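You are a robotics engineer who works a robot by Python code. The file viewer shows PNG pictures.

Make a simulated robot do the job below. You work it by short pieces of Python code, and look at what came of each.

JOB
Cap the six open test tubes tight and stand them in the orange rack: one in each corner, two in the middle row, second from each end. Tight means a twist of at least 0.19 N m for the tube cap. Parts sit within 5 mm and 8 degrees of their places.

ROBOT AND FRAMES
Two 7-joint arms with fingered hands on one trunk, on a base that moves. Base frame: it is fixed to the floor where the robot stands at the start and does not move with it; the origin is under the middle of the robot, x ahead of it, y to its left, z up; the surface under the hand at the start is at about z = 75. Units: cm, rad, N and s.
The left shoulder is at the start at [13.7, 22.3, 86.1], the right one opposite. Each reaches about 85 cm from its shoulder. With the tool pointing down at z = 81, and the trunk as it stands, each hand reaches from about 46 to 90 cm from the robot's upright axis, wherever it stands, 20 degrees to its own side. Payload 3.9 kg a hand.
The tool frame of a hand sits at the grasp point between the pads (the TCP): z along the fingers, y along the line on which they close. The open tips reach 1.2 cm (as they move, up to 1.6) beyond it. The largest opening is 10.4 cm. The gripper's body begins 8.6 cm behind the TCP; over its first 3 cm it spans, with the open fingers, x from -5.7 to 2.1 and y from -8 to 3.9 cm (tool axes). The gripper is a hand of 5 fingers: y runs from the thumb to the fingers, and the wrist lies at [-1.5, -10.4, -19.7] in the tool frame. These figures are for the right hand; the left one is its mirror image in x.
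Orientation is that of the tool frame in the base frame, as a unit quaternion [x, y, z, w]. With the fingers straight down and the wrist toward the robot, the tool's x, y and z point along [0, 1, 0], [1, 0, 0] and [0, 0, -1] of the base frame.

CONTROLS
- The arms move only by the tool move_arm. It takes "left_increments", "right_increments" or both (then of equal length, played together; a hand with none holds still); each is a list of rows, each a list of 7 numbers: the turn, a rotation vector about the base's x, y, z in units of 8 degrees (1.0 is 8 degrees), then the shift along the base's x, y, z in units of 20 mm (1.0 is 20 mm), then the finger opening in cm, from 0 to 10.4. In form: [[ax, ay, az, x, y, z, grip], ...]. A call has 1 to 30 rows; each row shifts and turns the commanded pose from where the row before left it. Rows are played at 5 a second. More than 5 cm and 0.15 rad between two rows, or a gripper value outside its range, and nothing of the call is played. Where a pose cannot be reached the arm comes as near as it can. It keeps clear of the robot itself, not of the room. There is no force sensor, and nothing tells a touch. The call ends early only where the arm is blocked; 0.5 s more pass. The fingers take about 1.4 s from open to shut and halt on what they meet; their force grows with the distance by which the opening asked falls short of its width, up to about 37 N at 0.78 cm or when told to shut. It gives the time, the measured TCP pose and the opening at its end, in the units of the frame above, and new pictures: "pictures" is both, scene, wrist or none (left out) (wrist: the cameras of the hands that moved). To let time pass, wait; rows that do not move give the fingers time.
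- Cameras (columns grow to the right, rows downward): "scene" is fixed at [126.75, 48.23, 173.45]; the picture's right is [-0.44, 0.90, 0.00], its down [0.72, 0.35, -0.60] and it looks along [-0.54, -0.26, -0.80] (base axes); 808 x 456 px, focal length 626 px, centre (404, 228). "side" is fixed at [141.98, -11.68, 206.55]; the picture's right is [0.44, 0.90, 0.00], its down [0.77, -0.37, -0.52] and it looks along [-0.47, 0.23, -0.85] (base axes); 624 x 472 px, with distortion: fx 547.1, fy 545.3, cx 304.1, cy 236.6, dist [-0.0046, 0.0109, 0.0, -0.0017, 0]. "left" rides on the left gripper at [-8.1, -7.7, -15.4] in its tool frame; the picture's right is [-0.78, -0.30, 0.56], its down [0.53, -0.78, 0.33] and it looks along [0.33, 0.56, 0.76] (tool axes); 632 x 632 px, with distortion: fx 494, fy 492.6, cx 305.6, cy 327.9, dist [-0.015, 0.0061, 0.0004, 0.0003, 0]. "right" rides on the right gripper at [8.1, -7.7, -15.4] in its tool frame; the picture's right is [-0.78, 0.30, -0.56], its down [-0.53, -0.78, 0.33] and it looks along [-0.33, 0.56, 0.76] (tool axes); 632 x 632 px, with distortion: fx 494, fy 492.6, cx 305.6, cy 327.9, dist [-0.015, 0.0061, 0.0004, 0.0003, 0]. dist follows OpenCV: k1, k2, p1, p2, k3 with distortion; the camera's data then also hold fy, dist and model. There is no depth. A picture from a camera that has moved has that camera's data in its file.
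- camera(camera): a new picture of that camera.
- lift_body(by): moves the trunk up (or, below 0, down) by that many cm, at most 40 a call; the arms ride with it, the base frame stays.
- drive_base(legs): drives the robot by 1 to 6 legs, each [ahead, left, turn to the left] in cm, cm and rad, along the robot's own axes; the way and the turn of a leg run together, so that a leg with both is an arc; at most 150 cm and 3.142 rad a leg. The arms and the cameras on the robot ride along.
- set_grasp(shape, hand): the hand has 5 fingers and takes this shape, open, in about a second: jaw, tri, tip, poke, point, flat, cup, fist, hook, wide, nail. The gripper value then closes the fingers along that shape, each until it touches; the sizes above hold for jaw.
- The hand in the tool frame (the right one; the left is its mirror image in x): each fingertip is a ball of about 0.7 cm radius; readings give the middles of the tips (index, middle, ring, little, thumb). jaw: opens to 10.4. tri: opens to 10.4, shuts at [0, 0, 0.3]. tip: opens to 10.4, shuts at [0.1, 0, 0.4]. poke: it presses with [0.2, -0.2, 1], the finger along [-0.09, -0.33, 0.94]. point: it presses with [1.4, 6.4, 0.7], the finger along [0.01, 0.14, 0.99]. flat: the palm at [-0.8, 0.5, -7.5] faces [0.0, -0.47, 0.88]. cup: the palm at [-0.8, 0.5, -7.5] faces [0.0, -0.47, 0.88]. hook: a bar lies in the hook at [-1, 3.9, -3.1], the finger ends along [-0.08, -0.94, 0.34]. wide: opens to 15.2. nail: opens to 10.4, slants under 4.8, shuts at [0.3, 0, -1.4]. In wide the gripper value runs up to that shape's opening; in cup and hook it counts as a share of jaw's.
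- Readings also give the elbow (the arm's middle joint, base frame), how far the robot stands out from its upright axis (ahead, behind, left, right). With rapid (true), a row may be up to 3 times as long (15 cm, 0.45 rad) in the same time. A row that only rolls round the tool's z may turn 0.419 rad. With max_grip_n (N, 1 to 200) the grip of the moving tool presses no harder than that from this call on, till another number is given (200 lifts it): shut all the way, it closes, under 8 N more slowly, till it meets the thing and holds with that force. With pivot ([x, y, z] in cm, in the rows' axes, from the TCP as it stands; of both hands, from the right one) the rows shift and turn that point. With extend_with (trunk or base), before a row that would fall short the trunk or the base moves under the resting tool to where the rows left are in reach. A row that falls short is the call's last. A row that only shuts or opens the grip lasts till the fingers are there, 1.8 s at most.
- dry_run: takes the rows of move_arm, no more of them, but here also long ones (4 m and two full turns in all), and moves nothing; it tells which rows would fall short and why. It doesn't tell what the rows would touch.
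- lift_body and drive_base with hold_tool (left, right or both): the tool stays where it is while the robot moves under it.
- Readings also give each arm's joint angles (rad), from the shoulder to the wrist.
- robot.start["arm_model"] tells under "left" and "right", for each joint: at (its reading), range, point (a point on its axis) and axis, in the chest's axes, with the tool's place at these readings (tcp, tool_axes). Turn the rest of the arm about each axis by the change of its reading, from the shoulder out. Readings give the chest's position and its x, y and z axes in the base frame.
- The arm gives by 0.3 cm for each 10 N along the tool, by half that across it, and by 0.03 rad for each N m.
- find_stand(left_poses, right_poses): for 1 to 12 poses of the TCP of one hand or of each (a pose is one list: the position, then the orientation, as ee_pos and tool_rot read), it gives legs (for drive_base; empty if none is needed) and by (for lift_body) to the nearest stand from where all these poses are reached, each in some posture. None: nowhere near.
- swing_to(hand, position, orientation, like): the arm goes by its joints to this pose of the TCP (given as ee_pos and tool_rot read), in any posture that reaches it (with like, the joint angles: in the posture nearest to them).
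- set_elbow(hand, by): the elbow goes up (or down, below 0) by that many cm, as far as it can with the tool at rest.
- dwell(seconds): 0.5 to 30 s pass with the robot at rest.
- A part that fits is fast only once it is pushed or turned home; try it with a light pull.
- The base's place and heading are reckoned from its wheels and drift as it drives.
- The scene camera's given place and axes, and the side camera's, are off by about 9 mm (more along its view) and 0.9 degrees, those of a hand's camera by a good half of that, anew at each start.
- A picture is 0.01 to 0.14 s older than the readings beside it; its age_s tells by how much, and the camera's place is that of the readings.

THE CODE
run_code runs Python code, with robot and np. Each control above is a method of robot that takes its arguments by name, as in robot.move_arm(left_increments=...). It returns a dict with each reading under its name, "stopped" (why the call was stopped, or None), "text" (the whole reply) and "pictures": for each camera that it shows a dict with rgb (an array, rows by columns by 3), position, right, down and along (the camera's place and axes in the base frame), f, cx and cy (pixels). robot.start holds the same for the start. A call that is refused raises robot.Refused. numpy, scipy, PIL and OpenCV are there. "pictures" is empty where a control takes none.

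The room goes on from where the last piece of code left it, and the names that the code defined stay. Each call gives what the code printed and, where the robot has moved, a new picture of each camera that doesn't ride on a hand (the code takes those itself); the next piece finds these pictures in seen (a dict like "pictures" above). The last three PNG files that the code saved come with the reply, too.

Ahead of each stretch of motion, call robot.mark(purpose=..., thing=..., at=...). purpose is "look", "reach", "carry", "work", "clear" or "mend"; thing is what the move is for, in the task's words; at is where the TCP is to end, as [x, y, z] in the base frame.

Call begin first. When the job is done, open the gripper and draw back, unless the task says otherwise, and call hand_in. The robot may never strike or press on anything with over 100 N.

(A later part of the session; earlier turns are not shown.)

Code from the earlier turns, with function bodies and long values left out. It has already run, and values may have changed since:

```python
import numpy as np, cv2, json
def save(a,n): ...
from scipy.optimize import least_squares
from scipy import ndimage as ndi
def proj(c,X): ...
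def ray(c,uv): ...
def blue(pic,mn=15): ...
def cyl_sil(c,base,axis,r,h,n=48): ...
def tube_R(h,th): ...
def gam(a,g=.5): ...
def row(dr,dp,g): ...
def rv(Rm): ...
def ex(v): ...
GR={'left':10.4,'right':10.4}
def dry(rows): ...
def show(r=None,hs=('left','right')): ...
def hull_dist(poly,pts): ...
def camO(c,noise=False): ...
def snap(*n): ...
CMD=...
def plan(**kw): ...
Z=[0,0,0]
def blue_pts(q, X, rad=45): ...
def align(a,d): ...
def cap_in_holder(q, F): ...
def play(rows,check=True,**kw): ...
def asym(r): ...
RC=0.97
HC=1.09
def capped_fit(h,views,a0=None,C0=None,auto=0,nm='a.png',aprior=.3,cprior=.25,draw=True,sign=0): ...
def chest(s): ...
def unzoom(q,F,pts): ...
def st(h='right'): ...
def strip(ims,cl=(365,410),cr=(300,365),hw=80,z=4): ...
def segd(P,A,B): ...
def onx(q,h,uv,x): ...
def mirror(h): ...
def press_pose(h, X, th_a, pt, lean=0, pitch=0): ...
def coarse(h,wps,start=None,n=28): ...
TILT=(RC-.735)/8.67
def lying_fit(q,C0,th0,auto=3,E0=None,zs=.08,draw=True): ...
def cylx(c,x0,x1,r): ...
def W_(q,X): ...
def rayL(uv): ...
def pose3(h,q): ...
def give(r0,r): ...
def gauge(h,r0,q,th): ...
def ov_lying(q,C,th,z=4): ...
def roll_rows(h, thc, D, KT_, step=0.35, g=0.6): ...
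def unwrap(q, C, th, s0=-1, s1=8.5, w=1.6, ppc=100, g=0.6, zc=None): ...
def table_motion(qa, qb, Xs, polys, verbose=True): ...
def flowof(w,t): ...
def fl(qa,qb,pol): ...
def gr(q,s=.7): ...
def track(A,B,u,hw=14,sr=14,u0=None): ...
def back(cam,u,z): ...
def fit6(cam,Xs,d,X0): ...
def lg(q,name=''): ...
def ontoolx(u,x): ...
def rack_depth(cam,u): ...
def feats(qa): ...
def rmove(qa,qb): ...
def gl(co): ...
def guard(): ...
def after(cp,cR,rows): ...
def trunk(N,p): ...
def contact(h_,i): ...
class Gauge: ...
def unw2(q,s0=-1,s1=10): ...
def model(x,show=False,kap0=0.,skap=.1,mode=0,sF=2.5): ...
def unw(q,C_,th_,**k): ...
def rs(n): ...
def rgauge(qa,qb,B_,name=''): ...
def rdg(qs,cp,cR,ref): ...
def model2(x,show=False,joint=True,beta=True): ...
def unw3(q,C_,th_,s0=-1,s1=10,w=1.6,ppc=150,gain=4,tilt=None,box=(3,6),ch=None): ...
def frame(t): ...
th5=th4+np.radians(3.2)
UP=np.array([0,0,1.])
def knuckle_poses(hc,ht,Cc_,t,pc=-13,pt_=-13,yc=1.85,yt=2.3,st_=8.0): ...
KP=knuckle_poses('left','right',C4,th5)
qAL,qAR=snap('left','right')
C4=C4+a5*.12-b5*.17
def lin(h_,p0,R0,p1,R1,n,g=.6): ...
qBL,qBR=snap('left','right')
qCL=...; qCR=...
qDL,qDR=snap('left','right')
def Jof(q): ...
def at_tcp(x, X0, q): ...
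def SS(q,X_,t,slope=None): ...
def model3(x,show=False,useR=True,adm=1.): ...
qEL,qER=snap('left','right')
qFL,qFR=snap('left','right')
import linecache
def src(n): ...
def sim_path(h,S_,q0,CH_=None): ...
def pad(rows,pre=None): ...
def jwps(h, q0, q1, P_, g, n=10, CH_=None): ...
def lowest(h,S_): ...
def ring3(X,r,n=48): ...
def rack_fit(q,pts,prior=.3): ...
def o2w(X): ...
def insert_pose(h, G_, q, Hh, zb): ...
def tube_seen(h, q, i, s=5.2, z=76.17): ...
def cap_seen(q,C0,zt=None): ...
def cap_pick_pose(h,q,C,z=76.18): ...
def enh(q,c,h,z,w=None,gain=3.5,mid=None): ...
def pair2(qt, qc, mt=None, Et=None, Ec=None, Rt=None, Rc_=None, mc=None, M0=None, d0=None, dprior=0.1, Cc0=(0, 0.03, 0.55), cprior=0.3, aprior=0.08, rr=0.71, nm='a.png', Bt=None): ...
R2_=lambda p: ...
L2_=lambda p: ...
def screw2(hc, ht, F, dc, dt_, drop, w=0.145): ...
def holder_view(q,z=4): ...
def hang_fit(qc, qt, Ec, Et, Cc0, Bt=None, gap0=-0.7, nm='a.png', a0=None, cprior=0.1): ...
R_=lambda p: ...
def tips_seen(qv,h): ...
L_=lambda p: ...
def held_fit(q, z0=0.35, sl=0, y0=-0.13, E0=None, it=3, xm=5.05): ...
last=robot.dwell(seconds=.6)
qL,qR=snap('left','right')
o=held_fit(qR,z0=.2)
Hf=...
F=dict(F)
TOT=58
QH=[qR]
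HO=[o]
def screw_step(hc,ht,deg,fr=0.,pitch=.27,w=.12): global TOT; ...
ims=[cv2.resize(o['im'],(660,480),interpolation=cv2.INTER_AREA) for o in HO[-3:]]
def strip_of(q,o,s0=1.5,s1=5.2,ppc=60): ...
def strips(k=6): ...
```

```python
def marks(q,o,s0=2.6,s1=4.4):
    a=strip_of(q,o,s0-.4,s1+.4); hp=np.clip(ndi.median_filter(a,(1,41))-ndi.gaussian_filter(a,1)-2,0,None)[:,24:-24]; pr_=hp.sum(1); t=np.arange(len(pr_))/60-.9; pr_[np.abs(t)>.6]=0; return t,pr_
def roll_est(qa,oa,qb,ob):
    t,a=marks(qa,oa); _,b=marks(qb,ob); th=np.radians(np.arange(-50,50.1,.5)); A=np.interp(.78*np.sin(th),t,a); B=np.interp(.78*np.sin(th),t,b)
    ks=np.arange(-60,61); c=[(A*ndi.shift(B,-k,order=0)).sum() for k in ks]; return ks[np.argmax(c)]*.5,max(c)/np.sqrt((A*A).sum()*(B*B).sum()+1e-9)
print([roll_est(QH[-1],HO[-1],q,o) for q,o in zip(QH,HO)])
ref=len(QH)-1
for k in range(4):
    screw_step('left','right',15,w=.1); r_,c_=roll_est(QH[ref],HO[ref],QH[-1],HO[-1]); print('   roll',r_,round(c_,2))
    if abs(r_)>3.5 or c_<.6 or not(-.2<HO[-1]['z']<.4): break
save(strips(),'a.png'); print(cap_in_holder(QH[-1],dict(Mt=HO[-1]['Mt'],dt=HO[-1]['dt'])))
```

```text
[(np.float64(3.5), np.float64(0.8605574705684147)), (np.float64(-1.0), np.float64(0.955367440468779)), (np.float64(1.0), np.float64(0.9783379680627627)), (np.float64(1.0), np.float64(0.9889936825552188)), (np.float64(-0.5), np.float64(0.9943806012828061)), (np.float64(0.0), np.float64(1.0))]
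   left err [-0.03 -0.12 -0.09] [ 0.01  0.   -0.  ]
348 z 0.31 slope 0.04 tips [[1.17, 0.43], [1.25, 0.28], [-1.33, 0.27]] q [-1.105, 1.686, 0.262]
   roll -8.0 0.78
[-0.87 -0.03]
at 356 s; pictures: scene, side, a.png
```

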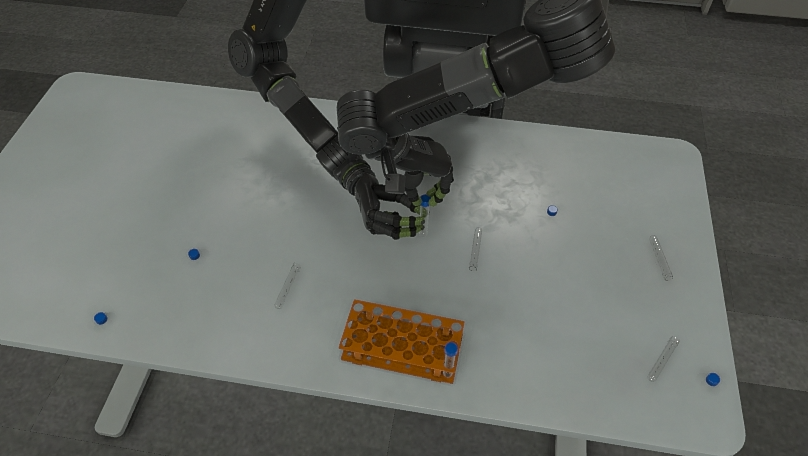

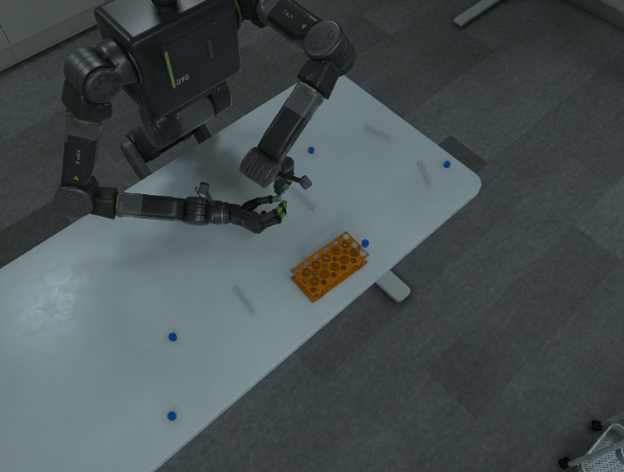

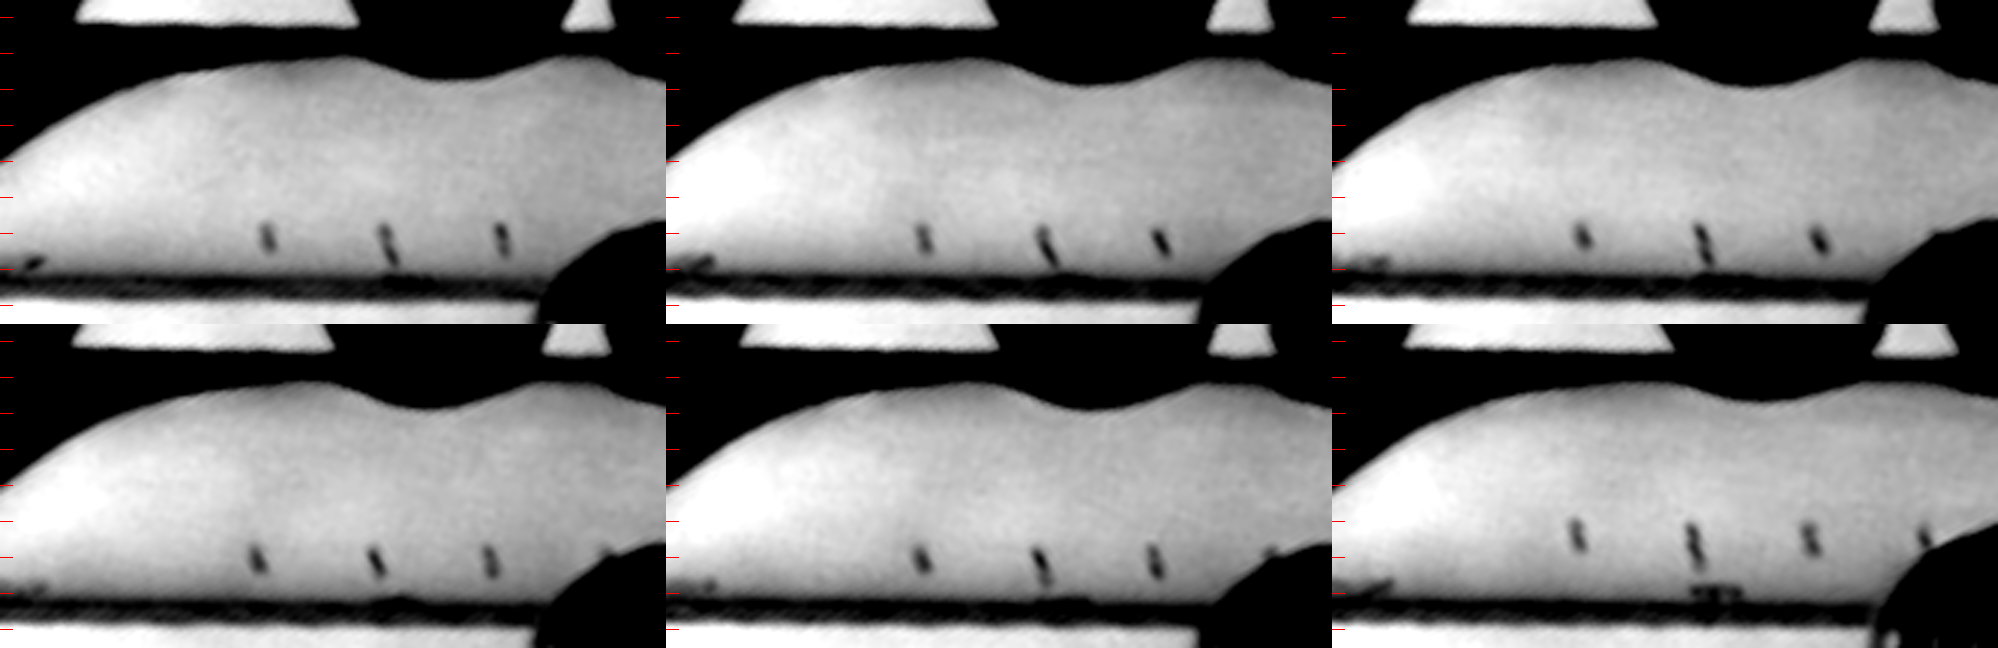

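```python
ks=[k for k in range(1,400) if linecache.getlines(f'code{k}')]
print(max(ks))
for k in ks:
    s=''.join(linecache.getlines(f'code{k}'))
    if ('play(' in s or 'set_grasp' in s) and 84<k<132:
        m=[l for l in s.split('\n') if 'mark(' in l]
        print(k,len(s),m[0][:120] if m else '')
```

```text
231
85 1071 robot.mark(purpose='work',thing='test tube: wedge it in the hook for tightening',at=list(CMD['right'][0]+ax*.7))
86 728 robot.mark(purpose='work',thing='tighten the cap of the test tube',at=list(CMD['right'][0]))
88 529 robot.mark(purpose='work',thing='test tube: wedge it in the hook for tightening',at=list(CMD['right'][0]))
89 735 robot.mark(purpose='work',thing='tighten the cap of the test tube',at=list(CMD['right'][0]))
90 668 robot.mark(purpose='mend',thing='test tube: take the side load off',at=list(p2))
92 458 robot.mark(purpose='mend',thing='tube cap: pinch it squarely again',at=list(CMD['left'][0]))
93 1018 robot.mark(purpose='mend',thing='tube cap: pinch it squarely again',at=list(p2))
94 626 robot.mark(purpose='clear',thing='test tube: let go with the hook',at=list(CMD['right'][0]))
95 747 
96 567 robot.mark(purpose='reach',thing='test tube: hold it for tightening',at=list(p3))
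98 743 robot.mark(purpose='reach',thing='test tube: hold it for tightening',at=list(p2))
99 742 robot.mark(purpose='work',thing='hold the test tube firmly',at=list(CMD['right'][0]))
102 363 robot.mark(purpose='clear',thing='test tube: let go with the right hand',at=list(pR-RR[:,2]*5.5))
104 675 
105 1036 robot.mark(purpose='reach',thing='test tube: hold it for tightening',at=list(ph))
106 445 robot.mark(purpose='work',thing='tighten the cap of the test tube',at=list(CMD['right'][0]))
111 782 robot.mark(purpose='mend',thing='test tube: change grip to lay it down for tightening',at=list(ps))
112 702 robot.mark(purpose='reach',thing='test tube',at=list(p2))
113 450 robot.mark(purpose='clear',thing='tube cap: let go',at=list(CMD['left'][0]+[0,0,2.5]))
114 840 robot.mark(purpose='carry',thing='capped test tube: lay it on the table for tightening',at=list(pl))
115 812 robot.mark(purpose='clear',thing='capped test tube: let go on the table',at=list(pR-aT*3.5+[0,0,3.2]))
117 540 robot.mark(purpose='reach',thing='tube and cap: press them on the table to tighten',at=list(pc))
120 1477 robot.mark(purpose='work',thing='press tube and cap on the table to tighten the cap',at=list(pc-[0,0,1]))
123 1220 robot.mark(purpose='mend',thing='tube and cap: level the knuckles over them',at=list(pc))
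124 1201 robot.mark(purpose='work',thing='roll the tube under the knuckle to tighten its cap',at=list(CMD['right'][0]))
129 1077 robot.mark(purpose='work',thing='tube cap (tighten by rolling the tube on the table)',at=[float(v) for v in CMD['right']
at 356 s; pictures: none, as the robot has not moved
```

```python
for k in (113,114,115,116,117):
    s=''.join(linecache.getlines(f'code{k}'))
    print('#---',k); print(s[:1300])
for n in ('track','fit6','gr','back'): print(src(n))
for q in (qAL,qAR,qBL,qBR,qCL,qCR,qDL,qDR,qEL,qER,qFL,qFR):
    h=q['name']; print(q['state']['time'],h,q['tool'][0],np.round(rv(q['tool'][1]@KP[h][1].T),3),q['state'][h+'_joint angles'])
print(KP['left'][0],KP['right'][0],C4,np.degrees(th5))
```

```text
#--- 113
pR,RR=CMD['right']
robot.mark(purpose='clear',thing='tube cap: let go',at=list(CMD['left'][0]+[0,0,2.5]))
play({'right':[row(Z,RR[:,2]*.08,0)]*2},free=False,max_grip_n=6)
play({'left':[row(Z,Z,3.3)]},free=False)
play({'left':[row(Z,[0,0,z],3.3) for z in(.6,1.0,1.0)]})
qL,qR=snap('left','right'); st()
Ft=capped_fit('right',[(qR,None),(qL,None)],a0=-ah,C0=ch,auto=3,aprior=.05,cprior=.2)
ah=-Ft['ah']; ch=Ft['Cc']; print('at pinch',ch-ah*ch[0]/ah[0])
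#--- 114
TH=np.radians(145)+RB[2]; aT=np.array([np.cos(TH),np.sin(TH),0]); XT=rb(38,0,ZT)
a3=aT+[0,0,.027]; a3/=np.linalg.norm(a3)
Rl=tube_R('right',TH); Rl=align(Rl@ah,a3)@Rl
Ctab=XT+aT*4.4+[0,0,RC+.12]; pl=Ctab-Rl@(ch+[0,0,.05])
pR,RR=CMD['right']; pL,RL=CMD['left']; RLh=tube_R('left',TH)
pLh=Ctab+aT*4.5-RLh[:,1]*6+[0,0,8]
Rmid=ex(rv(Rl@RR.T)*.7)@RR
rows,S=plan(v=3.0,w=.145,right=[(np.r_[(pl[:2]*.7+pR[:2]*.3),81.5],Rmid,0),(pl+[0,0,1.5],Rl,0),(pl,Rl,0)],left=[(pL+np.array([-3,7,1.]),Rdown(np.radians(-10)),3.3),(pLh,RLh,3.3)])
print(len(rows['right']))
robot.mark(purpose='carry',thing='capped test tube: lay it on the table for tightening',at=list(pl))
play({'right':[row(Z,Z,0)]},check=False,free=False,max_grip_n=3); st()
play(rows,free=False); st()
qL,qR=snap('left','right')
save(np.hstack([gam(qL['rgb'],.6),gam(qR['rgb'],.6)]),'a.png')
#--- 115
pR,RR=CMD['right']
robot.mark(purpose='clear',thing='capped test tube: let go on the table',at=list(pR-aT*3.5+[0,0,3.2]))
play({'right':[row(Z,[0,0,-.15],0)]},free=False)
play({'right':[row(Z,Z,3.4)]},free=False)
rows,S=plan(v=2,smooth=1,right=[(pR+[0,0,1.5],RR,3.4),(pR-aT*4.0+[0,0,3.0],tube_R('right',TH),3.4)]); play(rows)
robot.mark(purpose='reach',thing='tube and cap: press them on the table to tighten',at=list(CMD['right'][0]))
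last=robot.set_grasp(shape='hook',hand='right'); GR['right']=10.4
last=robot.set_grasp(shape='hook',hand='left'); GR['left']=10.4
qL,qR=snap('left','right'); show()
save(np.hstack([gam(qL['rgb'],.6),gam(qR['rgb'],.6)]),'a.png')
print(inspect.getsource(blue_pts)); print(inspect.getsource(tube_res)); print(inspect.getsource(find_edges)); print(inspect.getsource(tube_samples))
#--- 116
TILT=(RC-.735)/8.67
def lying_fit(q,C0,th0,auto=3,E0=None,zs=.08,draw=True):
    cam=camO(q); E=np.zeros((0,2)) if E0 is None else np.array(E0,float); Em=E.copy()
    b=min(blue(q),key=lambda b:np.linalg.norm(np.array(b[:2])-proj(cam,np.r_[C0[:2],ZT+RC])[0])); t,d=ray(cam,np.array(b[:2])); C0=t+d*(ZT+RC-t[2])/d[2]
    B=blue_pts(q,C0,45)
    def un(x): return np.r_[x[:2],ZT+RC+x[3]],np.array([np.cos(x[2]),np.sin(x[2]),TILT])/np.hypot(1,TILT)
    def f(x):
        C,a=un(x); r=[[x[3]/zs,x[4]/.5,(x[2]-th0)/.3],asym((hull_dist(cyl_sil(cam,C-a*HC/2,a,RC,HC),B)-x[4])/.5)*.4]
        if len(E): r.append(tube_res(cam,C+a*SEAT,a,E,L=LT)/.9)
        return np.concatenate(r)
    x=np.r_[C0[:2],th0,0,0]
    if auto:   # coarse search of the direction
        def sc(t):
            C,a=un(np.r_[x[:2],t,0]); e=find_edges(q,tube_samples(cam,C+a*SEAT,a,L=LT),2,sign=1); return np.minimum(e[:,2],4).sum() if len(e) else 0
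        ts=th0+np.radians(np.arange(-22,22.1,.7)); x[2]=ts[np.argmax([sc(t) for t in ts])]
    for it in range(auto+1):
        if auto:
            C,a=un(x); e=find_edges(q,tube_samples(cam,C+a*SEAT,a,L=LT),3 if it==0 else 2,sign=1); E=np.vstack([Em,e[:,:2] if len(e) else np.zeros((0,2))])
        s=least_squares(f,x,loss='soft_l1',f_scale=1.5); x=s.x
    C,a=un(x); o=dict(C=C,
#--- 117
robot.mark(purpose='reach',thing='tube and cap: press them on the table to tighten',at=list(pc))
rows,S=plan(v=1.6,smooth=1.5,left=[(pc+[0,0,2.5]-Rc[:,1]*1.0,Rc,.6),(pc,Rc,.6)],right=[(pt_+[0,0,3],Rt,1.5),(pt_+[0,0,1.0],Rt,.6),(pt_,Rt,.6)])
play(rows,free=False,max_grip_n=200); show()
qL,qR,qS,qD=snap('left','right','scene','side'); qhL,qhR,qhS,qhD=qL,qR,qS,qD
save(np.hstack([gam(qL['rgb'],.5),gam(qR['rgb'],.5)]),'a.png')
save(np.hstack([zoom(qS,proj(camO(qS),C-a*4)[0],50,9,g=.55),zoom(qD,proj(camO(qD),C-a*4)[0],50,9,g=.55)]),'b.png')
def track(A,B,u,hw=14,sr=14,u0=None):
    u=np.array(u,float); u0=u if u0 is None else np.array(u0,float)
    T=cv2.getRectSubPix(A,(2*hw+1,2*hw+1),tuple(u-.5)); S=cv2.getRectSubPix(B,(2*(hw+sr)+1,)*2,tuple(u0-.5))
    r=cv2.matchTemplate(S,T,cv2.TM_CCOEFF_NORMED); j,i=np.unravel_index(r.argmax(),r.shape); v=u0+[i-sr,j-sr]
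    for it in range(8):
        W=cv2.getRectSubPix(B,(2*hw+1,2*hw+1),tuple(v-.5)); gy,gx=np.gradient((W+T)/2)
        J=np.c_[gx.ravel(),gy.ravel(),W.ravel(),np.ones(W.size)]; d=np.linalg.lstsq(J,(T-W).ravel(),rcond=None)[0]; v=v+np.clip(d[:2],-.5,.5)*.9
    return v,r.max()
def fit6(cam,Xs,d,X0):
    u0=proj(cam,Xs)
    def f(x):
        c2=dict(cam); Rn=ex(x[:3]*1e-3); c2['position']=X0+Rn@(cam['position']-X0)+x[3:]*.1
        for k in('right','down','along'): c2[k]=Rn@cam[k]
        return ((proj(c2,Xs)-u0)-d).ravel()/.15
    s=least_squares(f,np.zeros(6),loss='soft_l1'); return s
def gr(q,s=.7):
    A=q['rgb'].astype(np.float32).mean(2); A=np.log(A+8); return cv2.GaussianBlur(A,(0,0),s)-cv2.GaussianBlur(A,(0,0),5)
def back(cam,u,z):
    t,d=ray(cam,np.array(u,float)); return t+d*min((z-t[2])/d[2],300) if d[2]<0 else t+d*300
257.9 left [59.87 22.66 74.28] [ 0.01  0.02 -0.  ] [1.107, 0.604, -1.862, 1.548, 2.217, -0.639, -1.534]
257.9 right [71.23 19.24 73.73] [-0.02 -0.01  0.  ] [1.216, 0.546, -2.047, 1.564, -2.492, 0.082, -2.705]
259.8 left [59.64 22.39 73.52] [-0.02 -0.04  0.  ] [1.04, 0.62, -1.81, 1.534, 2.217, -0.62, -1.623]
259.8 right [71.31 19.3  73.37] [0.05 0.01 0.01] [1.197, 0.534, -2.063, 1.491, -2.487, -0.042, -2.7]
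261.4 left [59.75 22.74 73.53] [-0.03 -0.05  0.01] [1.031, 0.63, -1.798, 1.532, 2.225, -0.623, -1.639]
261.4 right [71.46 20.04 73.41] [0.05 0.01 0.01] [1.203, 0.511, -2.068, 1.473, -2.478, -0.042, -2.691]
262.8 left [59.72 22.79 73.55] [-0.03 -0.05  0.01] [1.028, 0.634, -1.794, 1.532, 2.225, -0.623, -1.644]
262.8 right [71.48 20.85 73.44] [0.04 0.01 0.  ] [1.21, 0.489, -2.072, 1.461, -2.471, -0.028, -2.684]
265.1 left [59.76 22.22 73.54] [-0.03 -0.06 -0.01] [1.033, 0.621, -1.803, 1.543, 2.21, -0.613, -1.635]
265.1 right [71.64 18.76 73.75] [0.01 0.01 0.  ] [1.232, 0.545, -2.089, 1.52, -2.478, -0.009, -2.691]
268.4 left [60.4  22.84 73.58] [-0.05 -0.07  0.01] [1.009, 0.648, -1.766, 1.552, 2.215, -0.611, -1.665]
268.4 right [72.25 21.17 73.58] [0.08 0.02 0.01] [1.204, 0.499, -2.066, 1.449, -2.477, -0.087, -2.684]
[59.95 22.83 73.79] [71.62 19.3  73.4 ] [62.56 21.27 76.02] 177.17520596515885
at 356 s; pictures: none, as the robot has not moved
```

```python
robot.mark(purpose='clear',thing='second cap: let go',at=[float(v) for v in CMD['left'][0]+[0,0,3.5]])
play({'left':[row(Z,Z,3.3)]},free=False)
pl,Rl=CMD['left']
play({'left':[row(Z,F['d']*z,3.3) for z in(.7,1.4,1.5)]})
qL,qR=snap('left','right'); st('right')
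o=held_fit(qR,z0=HO[-1]['z'],sl=HO[-1]['sl']); print(o['z'],o['sl'])
Ft=capped_fit('right',[(qR,None),(qL,None)],a0=[-1,0,-.04],C0=[4.7,0,.6],auto=2,aprior=.05,cprior=.3)
ah=-Ft['ah']; ch=Ft['Cc']; print('at pinch',ch-ah*ch[0]/ah[0])
```

```text
left err [-0.01 -0.13 -0.1 ] [ 0.01  0.   -0.  ]
   left err [-0.   -0.02  0.07] [ 0.  0. -0.]
   right w 1.14 I [0.9, 1.17, 0.43] M [-0.94, 1.25, 0.28] T [-0.01, -1.33, 0.27]
0.4059781520705832 0.0778877223580052
cap in hand [ 4.75 -0.16  0.63] axis in hand [-1.    0.03  0.02] sd [0.03 0.06 0.12 0.   0.  ] 
  C [63.89 21.83 91.17] a [-0.07  0.    1.  ] (4.0 deg off vertical) bottom [64.54 21.81 81.79] off [ 0.04 -0.17 -0.03  0.32  0.11] cost 16.0/170
at pinch [ 0.   -0.03  0.73]
at 359 s; pictures: scene, side, a.png
```

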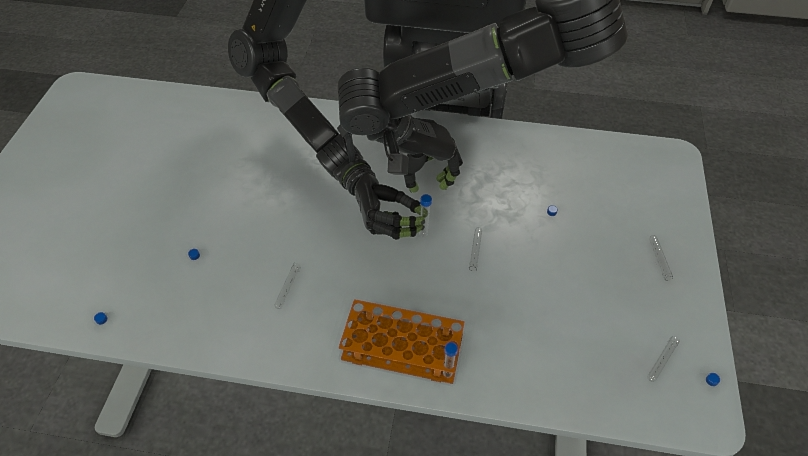

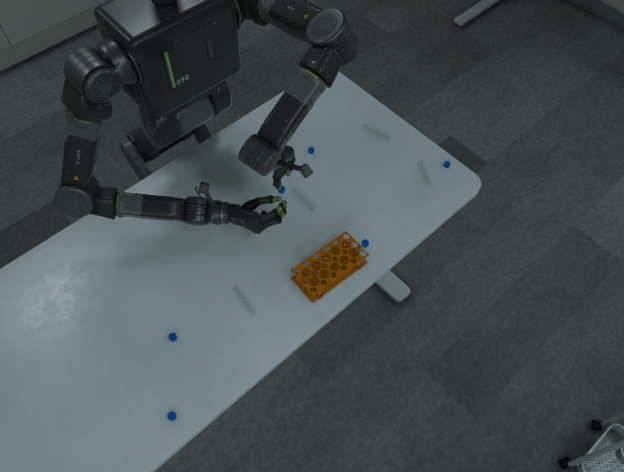

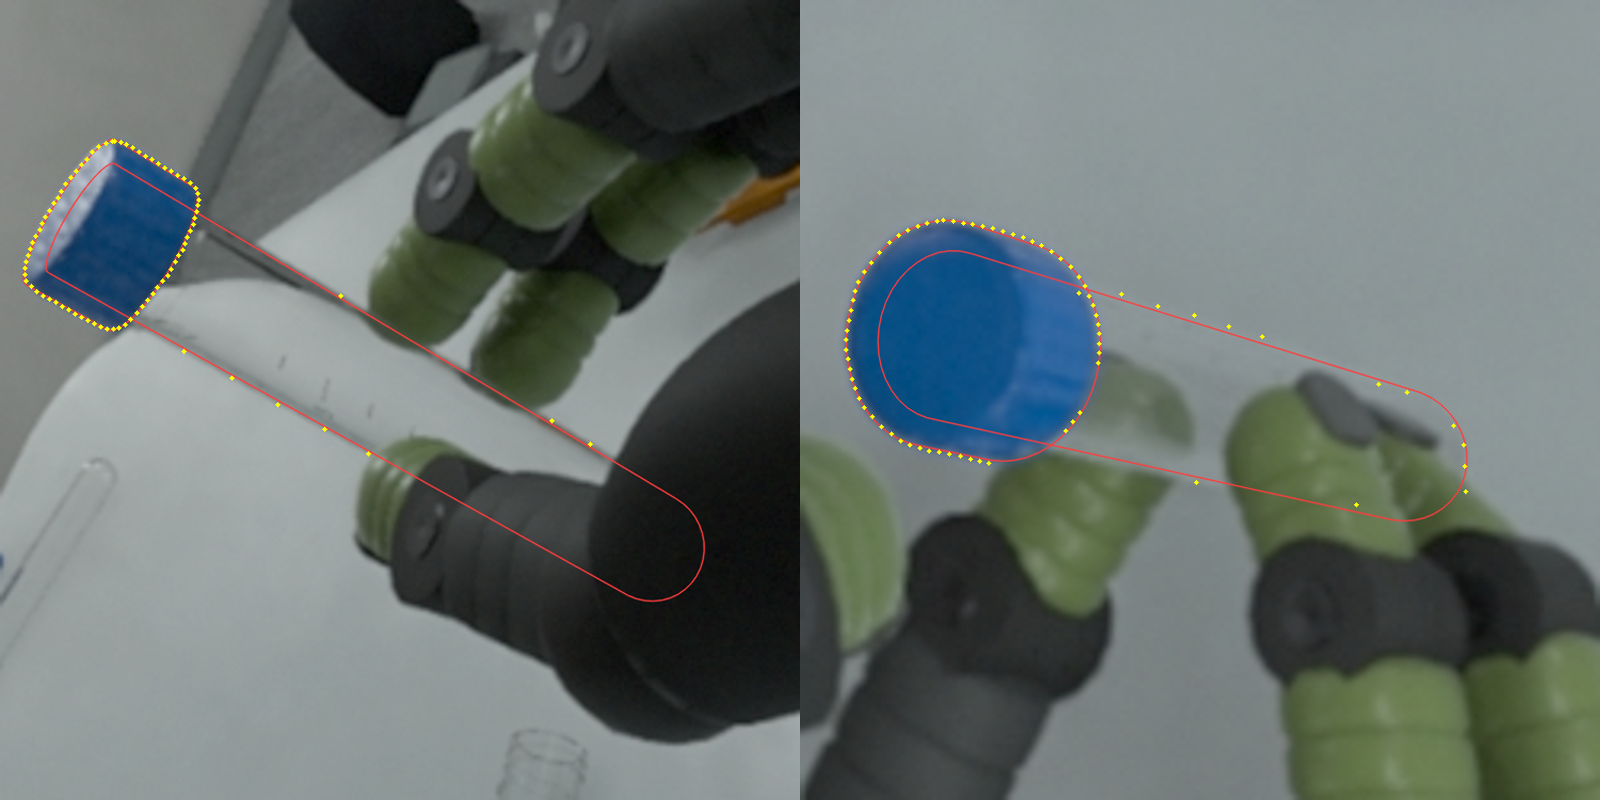

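```python
ZW=75.12
def lay_pose(h,ch,ah,Ctab,TH):
    a3=np.array([np.cos(TH),np.sin(TH),TILT]); a3/=np.linalg.norm(a3); Rl=tube_R(h,TH); Rl=align(Rl@(np.array(ah)/np.linalg.norm(ah)),a3)@Rl
    return np.r_[Ctab[:2],ZW+RC+.03]-Rl@np.array(ch),Rl
TH=np.radians(170); Ctab=np.array([61.7,20.8,ZW+RC]); aT,bT,BT=frame(TH)
pl_,Rl_=lay_pose('right',[4.75,-.1,.58],[1,-.03,0],Ctab,TH); print(pl_)
pR,RR=CMD['right']; pL,RL=CMD['left']
KP=knuckle_poses('left','right',Ctab,TH); pLh=KP['left'][0]+aT*3.5+bT*2+UP*8.0
Rmid=ex(rv(Rl_@RR.T)*.7)@RR
r1,S1=plan(v=3.0,right=[(np.r_[(pl_[:2]*.7+pR[:2]*.3),81.5],Rmid,0),(pl_+UP*1.6,Rl_,0),(pl_+UP*.1,Rl_,0)],smooth=1.8)
r2,S2=plan(left=[(pL+np.array([-3,5,0.]),ex(rv(KP['left'][1]@RL.T)*.45)@RL,3.3),(pLh,KP['left'][1],3.3)])
print(len(r1['right']),len(r2['left']),lowest('right',S1['right'][:-4]))
for lead in(0,3,6): print(lead,dry(pad({**r1,**r2},{'right':lead}))[:220])
```

```text
[66.39 19.93 76.57]
16 18 78.3372807939746
0 every row is in reach
3 every row is in reach
6 every row is in reach
at 359 s; pictures: scene, side
```

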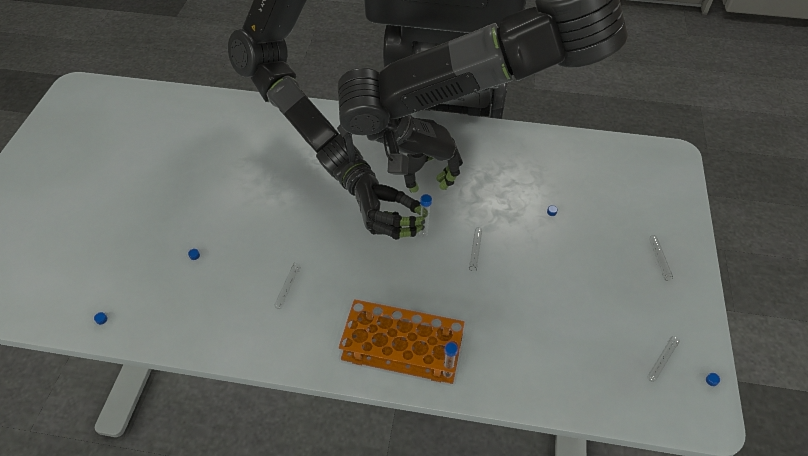

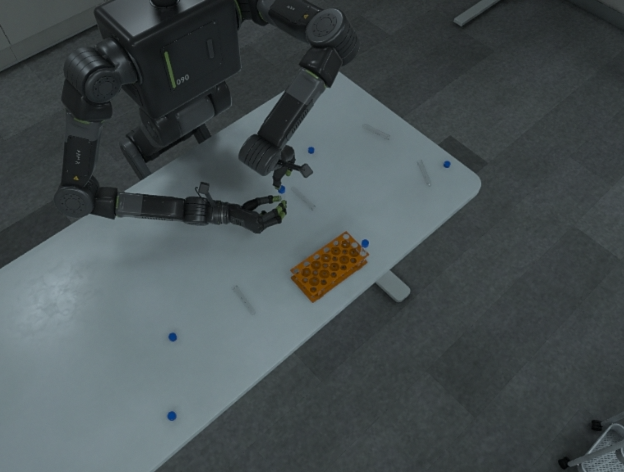

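```python
def traj(h,rows):
    p,Rm=CMD[h]; o=[(p,Rm)]
    for r in rows[h]: p,Rm=after(p,Rm,[r]); o.append((p,Rm))
    return o
HP=np.array([[0,-2.4,.3],[.9,2.3,.4],[-.9,2.3,.4],[0,-3.5,-2],[0,3.8,-2],[-2.8,2,-3.5],[-4.5,2,-4.5],[0,0,-7],[-4,0,-8]])
rows=pad({**r1,**r2},{'right':3})
gaps=[min(np.linalg.norm(pl+Rl@(x*mirror('left'))-(pr+Rr@np.array([4.75,0,.6]))) for x in HP) for (pl,Rl),(pr,Rr) in zip(traj('left',rows),traj('right',rows))]
print(np.round(gaps,1))
if min(gaps)>3.3:
    robot.mark(purpose='carry',thing='second tube: lay it on the table to tighten its cap',at=[float(v) for v in pl_])
    play(rows,free=False); st('right'); show()
    qL,qR=snap('left','right')
    save(np.hstack([gam(qL['rgb'],.7),gam(qR['rgb'],.7)]),'a.png')
    o=held_fit(qR,z0=.4,sl=.05); print(o['z'],o['sl'])
```

```text
[4.6 4.4 4.2 4.2 4.6 5.5 6.4 7.4 8.  7.8 7.4 7.  6.8 6.5 6.3 6.2 6.2 6.5 7.2 7.9]
   right err [ 0.22  0.05 -0.11] [ 0.  0. -0.]
   left err [-0.08  0.08 -0.09] [-0.01 -0.    0.  ]
   right w 1.16 I [0.93, 1.1, 0.35] M [-0.94, 1.25, 0.28] T [-0.01, -1.33, 0.27]
t 364.1 stopped None chest [27.27, 9.84, 121.0]
left [55.98 25.19 81.7 ] x [ 0.99 -0.17  0.  ] z [-0.04 -0.23 -0.97] hd -99.9 w 3.19 
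   q [1.499, 0.684, -2.213, 1.819, -0.6, 0.586, 1.398] elb [45.27, 58.05, 117.39] 
   tips [[-0.81, 2.39, 0.38], [0.78, 2.4, 0.48], [2.49, -0.66, -5.44], [3.67, -0.8, -6.2], [0.12, -2.51, 0.39]]
right [66.61 19.98 76.56] x [-0.98  0.21  0.03] z [-0.03  0.   -1.  ] hd 78.1 w 1.16 
   q [1.382, 0.454, -2.133, 1.756, -2.442, 0.412, -2.349] elb [68.4, -15.32, 113.49] 
   tips [[0.93, 1.1, 0.35], [-0.94, 1.25, 0.28], [-2.5, -0.5, -6.53], [-3.76, -0.62, -7.02], [-0.01, -1.33, 0.27]]
0.9493699153130121 0.09556445149216301
at 364 s; pictures: scene, side, a.png
```

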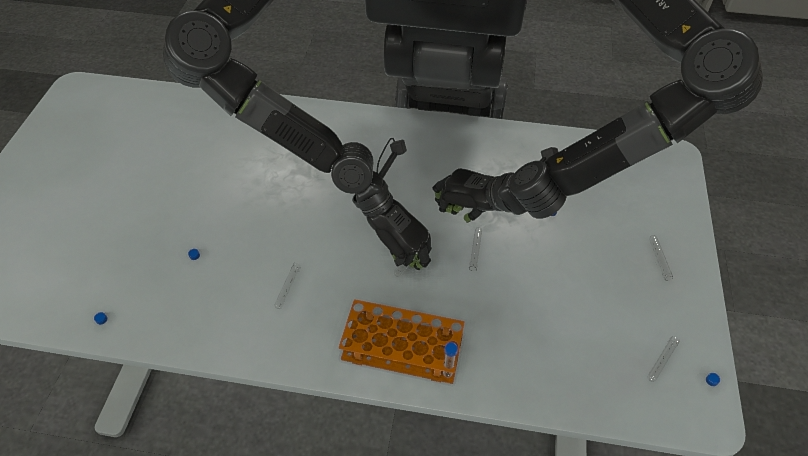

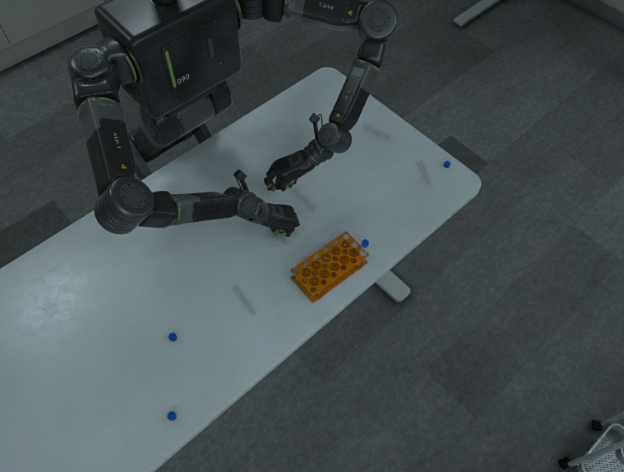

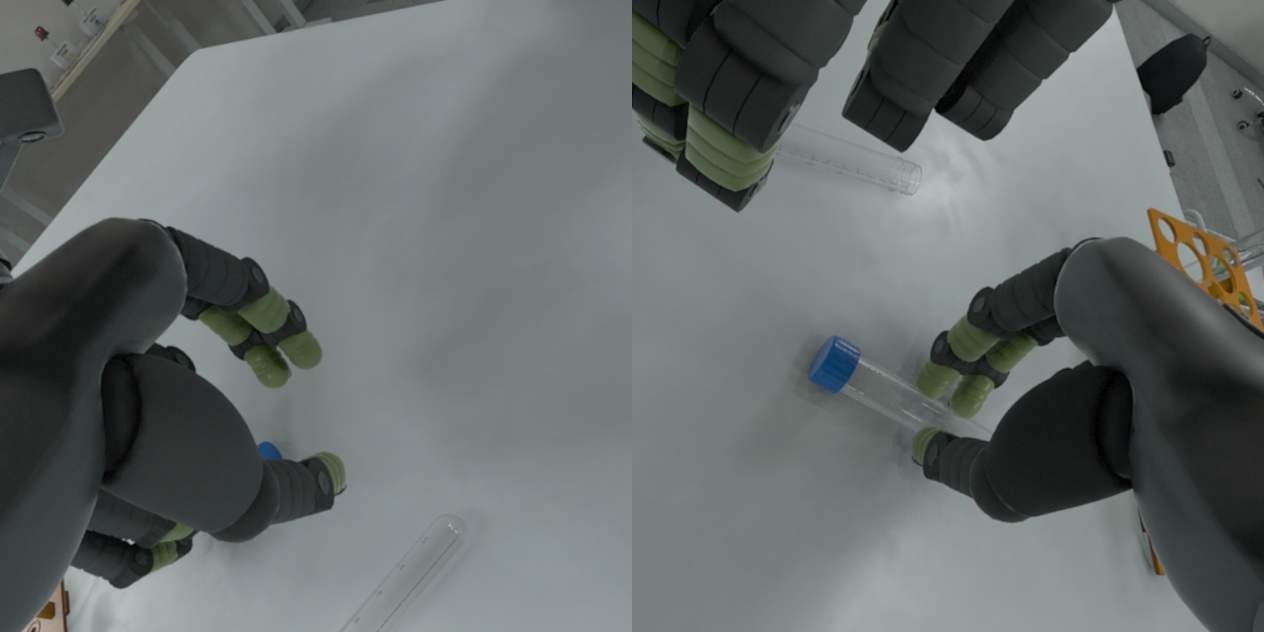

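```python
pR,RR=CMD['right']
robot.mark(purpose='reach',thing='second tube and its cap: knuckles on them to tighten',at=[float(v) for v in KP['right'][0]])
play({'right':[row(Z,[0,0,-.17],0)]},free=False)
play({'right':[row(Z,Z,3.2)]},free=False)
pu=np.r_[(Ctab-aT*9.4)[:2],80.3]; R0=tube_R('right',TH)@ex(np.array([np.radians(-8),0,0]))
rows,S=plan(v=1.8,smooth=1,right=[(pR+[0,0,1.8],RR,3.2),(pu,R0,3.2)]); play(rows)
last=robot.set_grasp(shape='hook',hand='right'); GR['right']=10.4
last=robot.set_grasp(shape='hook',hand='left'); GR['left']=10.4
qL,qR=snap('left','right')
FR=lying_fit(qR,Ctab,TH)
save(np.hstack([FR['im'],cv2.resize(gam(qL['rgb'],.7),(700,700))]),'a.png')
save(unw3(qR,FR['C'],FR['th']),'b.png')
```

```text
right err [0.22 0.03 0.03] [ 0.  0. -0.]
   right err [ 0.24  0.12 -0.05] [ 0.  0. -0.]
   right err [ 0.15 -0.17  0.07] [-0.01  0.   -0.  ]
right cap [61.88 20.77 75.97] dir 172.9 cost 13.5/87
at 372 s; pictures: scene, side, a.png, b.png
```

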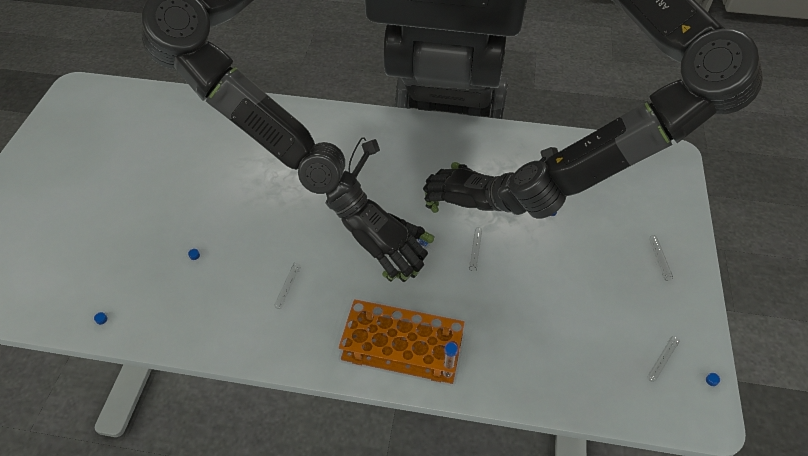

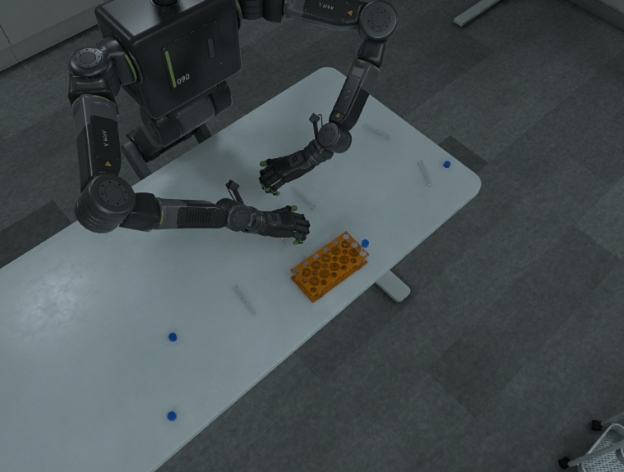

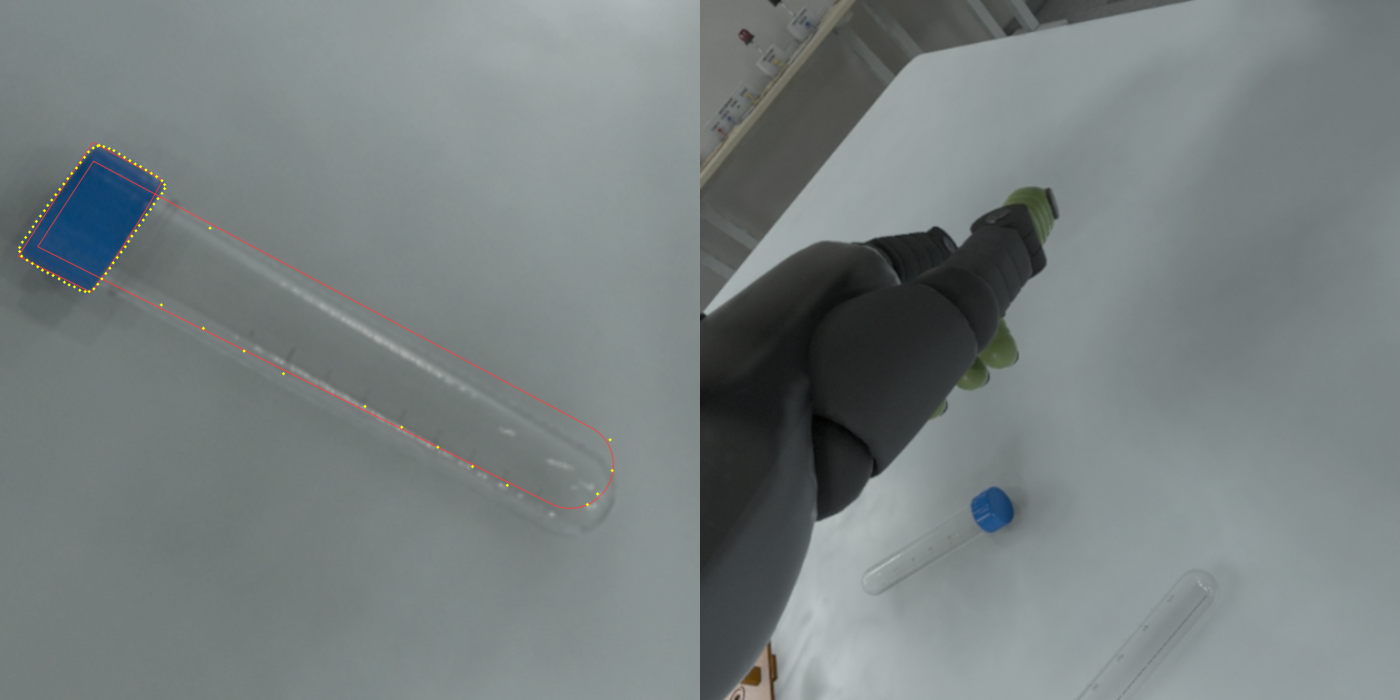

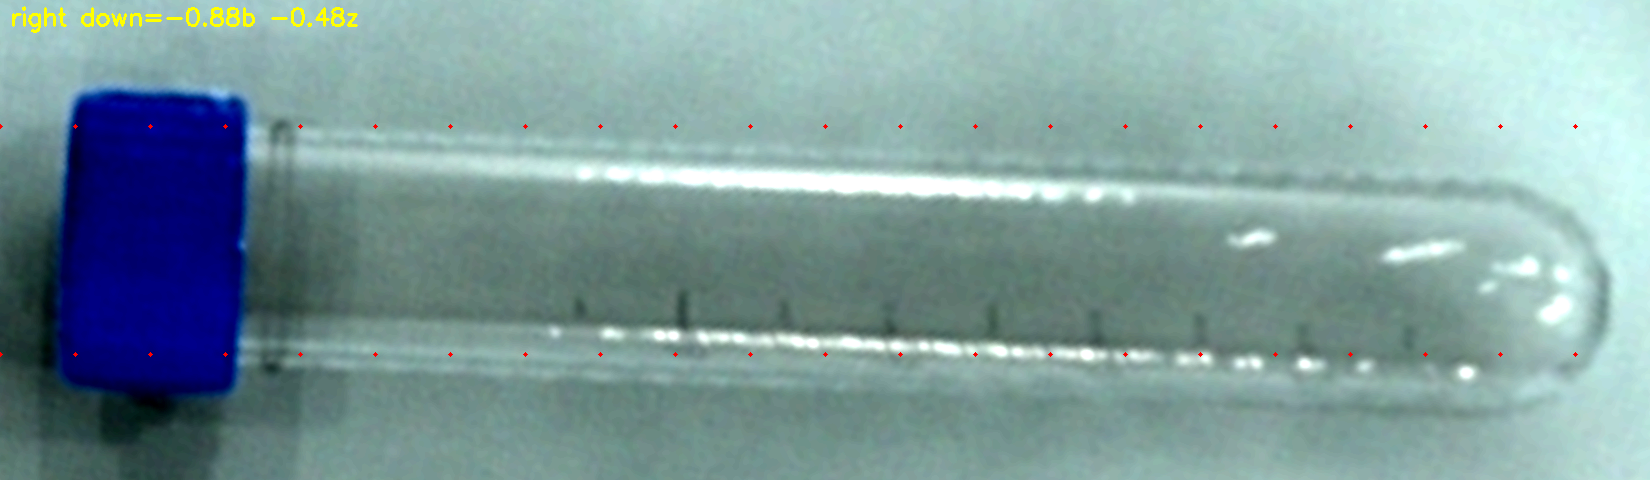

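```python
def cap_lying(q,C0,th):
    cam=camO(q); a=np.array([np.cos(th),np.sin(th),TILT]); a/=np.linalg.norm(a)
    b=min(blue(q),key=lambda b:np.linalg.norm(np.array(b[:2])-proj(cam,C0)[0])); t,d=ray(cam,np.array(b[:2])); C1=t+d*(ZW+RC-t[2])/d[2]; B=blue_pts(q,C1,45)
    s=least_squares(lambda x:np.r_[asym((hull_dist(cyl_sil(cam,x[:3]-a*HC/2,a,RC,HC),B)-x[3])/.5)*.4,(x[2]-ZW-RC)/.04,x[3]/.5],np.r_[C1,0],loss='soft_l1')
    return s.x[:3]
th=np.radians(170.1)
CR=cap_lying(qR,FR['C'],th); CL=cap_lying(qL,FR['C'],th); print(CR,CL)
for q in(qL,qR): print(q['name'],q['tool'][0]-CMD[q['name']][0])
save(np.vstack([unw3(qR,CR,th),unw3(qL,CL,th)]),'b.png')
```

```text
[61.9  20.69 76.09] [61.82 20.75 76.09]
left [-0.02  0.03 -0.02]
right [ 0.13 -0.15  0.03]
at 372 s; pictures: b.png
```

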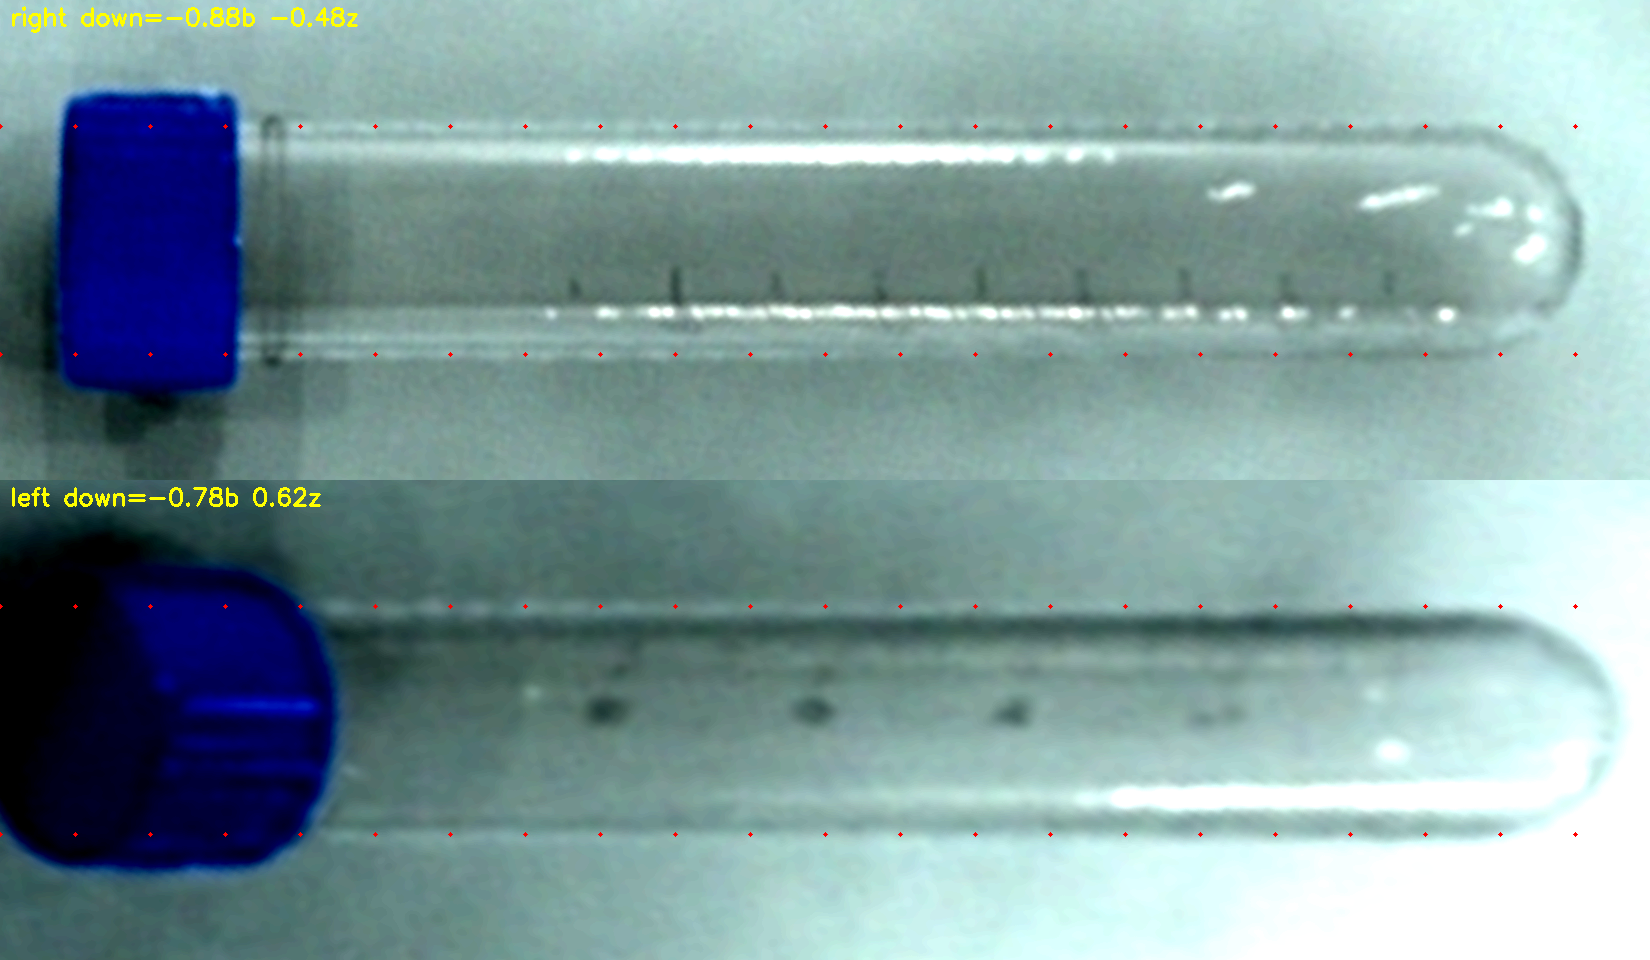

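```python
C4=(CR+CL)/2; th5=th; a5,b5,B5=frame(th5)
KP=knuckle_poses('left','right',C4,th5,yt=2.45,st_=8.1,pt_=-13.5); KP['left']=(KP['left'][0]+a5*.32,KP['left'][1])
print(KP['left'][0],KP['right'][0])
def knuckle_approach(KP,n1=12,n2=5):
    rows={}
    for h in KP:
        p,Rm=CMD[h]; pk,Rk=KP[h]; sp=np.r_[.5,np.ones(n1-1)]; sp/=sp.sum(); v=rv(Rk@Rm.T); d=pk+UP*3.3-p
        rows[h]=[row(v*f,d*f,.6) for f in sp]+[row(Z,-UP*2.8*f,.6) for f in(.2,.25,.25,.2,.1)]
    return rows
rows=knuckle_approach(KP); print(dry(rows))
play(rows,free=False,max_grip_n=200); show()
qAL,qAR=snap('left','right')
save(np.vstack([unw3(qAR,C4,th5,gain=3),unw3(qAL,C4,th5,gain=3)]),'b.png')
save(cv2.resize(np.hstack([gam(qAL['rgb'],.7),gam(qAR['rgb'],.7)]),(1896,948),interpolation=cv2.INTER_CUBIC),'a.png')
```

```text
[59.   22.5  73.79] [70.55 17.37 73.35]
every row is in reach
   left err [ 0.18  0.03 -0.17] [-0.01 -0.   -0.  ]
   right err [-0.1   0.09 -0.24] [ 0. -0. -0.]
t 375.4 stopped None chest [27.31, 9.74, 121.12]
left [59.18 22.53 74.12] x [ 0.99 -0.17  0.  ] z [-0.04 -0.23 -0.97] hd -99.9 w 0.23 
   q [1.279, 0.515, -2.133, 1.52, -0.567, 0.613, 1.288] elb [47.82, 53.75, 111.2] 
   tips [[-0.78, 0.12, -5.24], [1.05, 0.2, -4.92], [2.7, -0.25, -5.4], [4.36, -0.29, -6.15], [-4.96, 4.77, -4.2]]
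right [70.45 17.46 73.61] x [-0.98  0.17 -0.09] z [ 0.13  0.22 -0.97] hd 81.2 w 0.24 
   q [1.049, 0.658, -1.852, 1.658, -2.765, 0.204, -2.524] elb [63.74, -22.85, 106.92] 
   tips [[0.89, 0.23, -5.14], [-0.99, 0.06, -4.94], [-2.78, -0.14, -5.38], [-4.41, -0.26, -6.24], [4.92, 4.92, -4.22]]
at 375 s; pictures: scene, side, b.png, a.png
```

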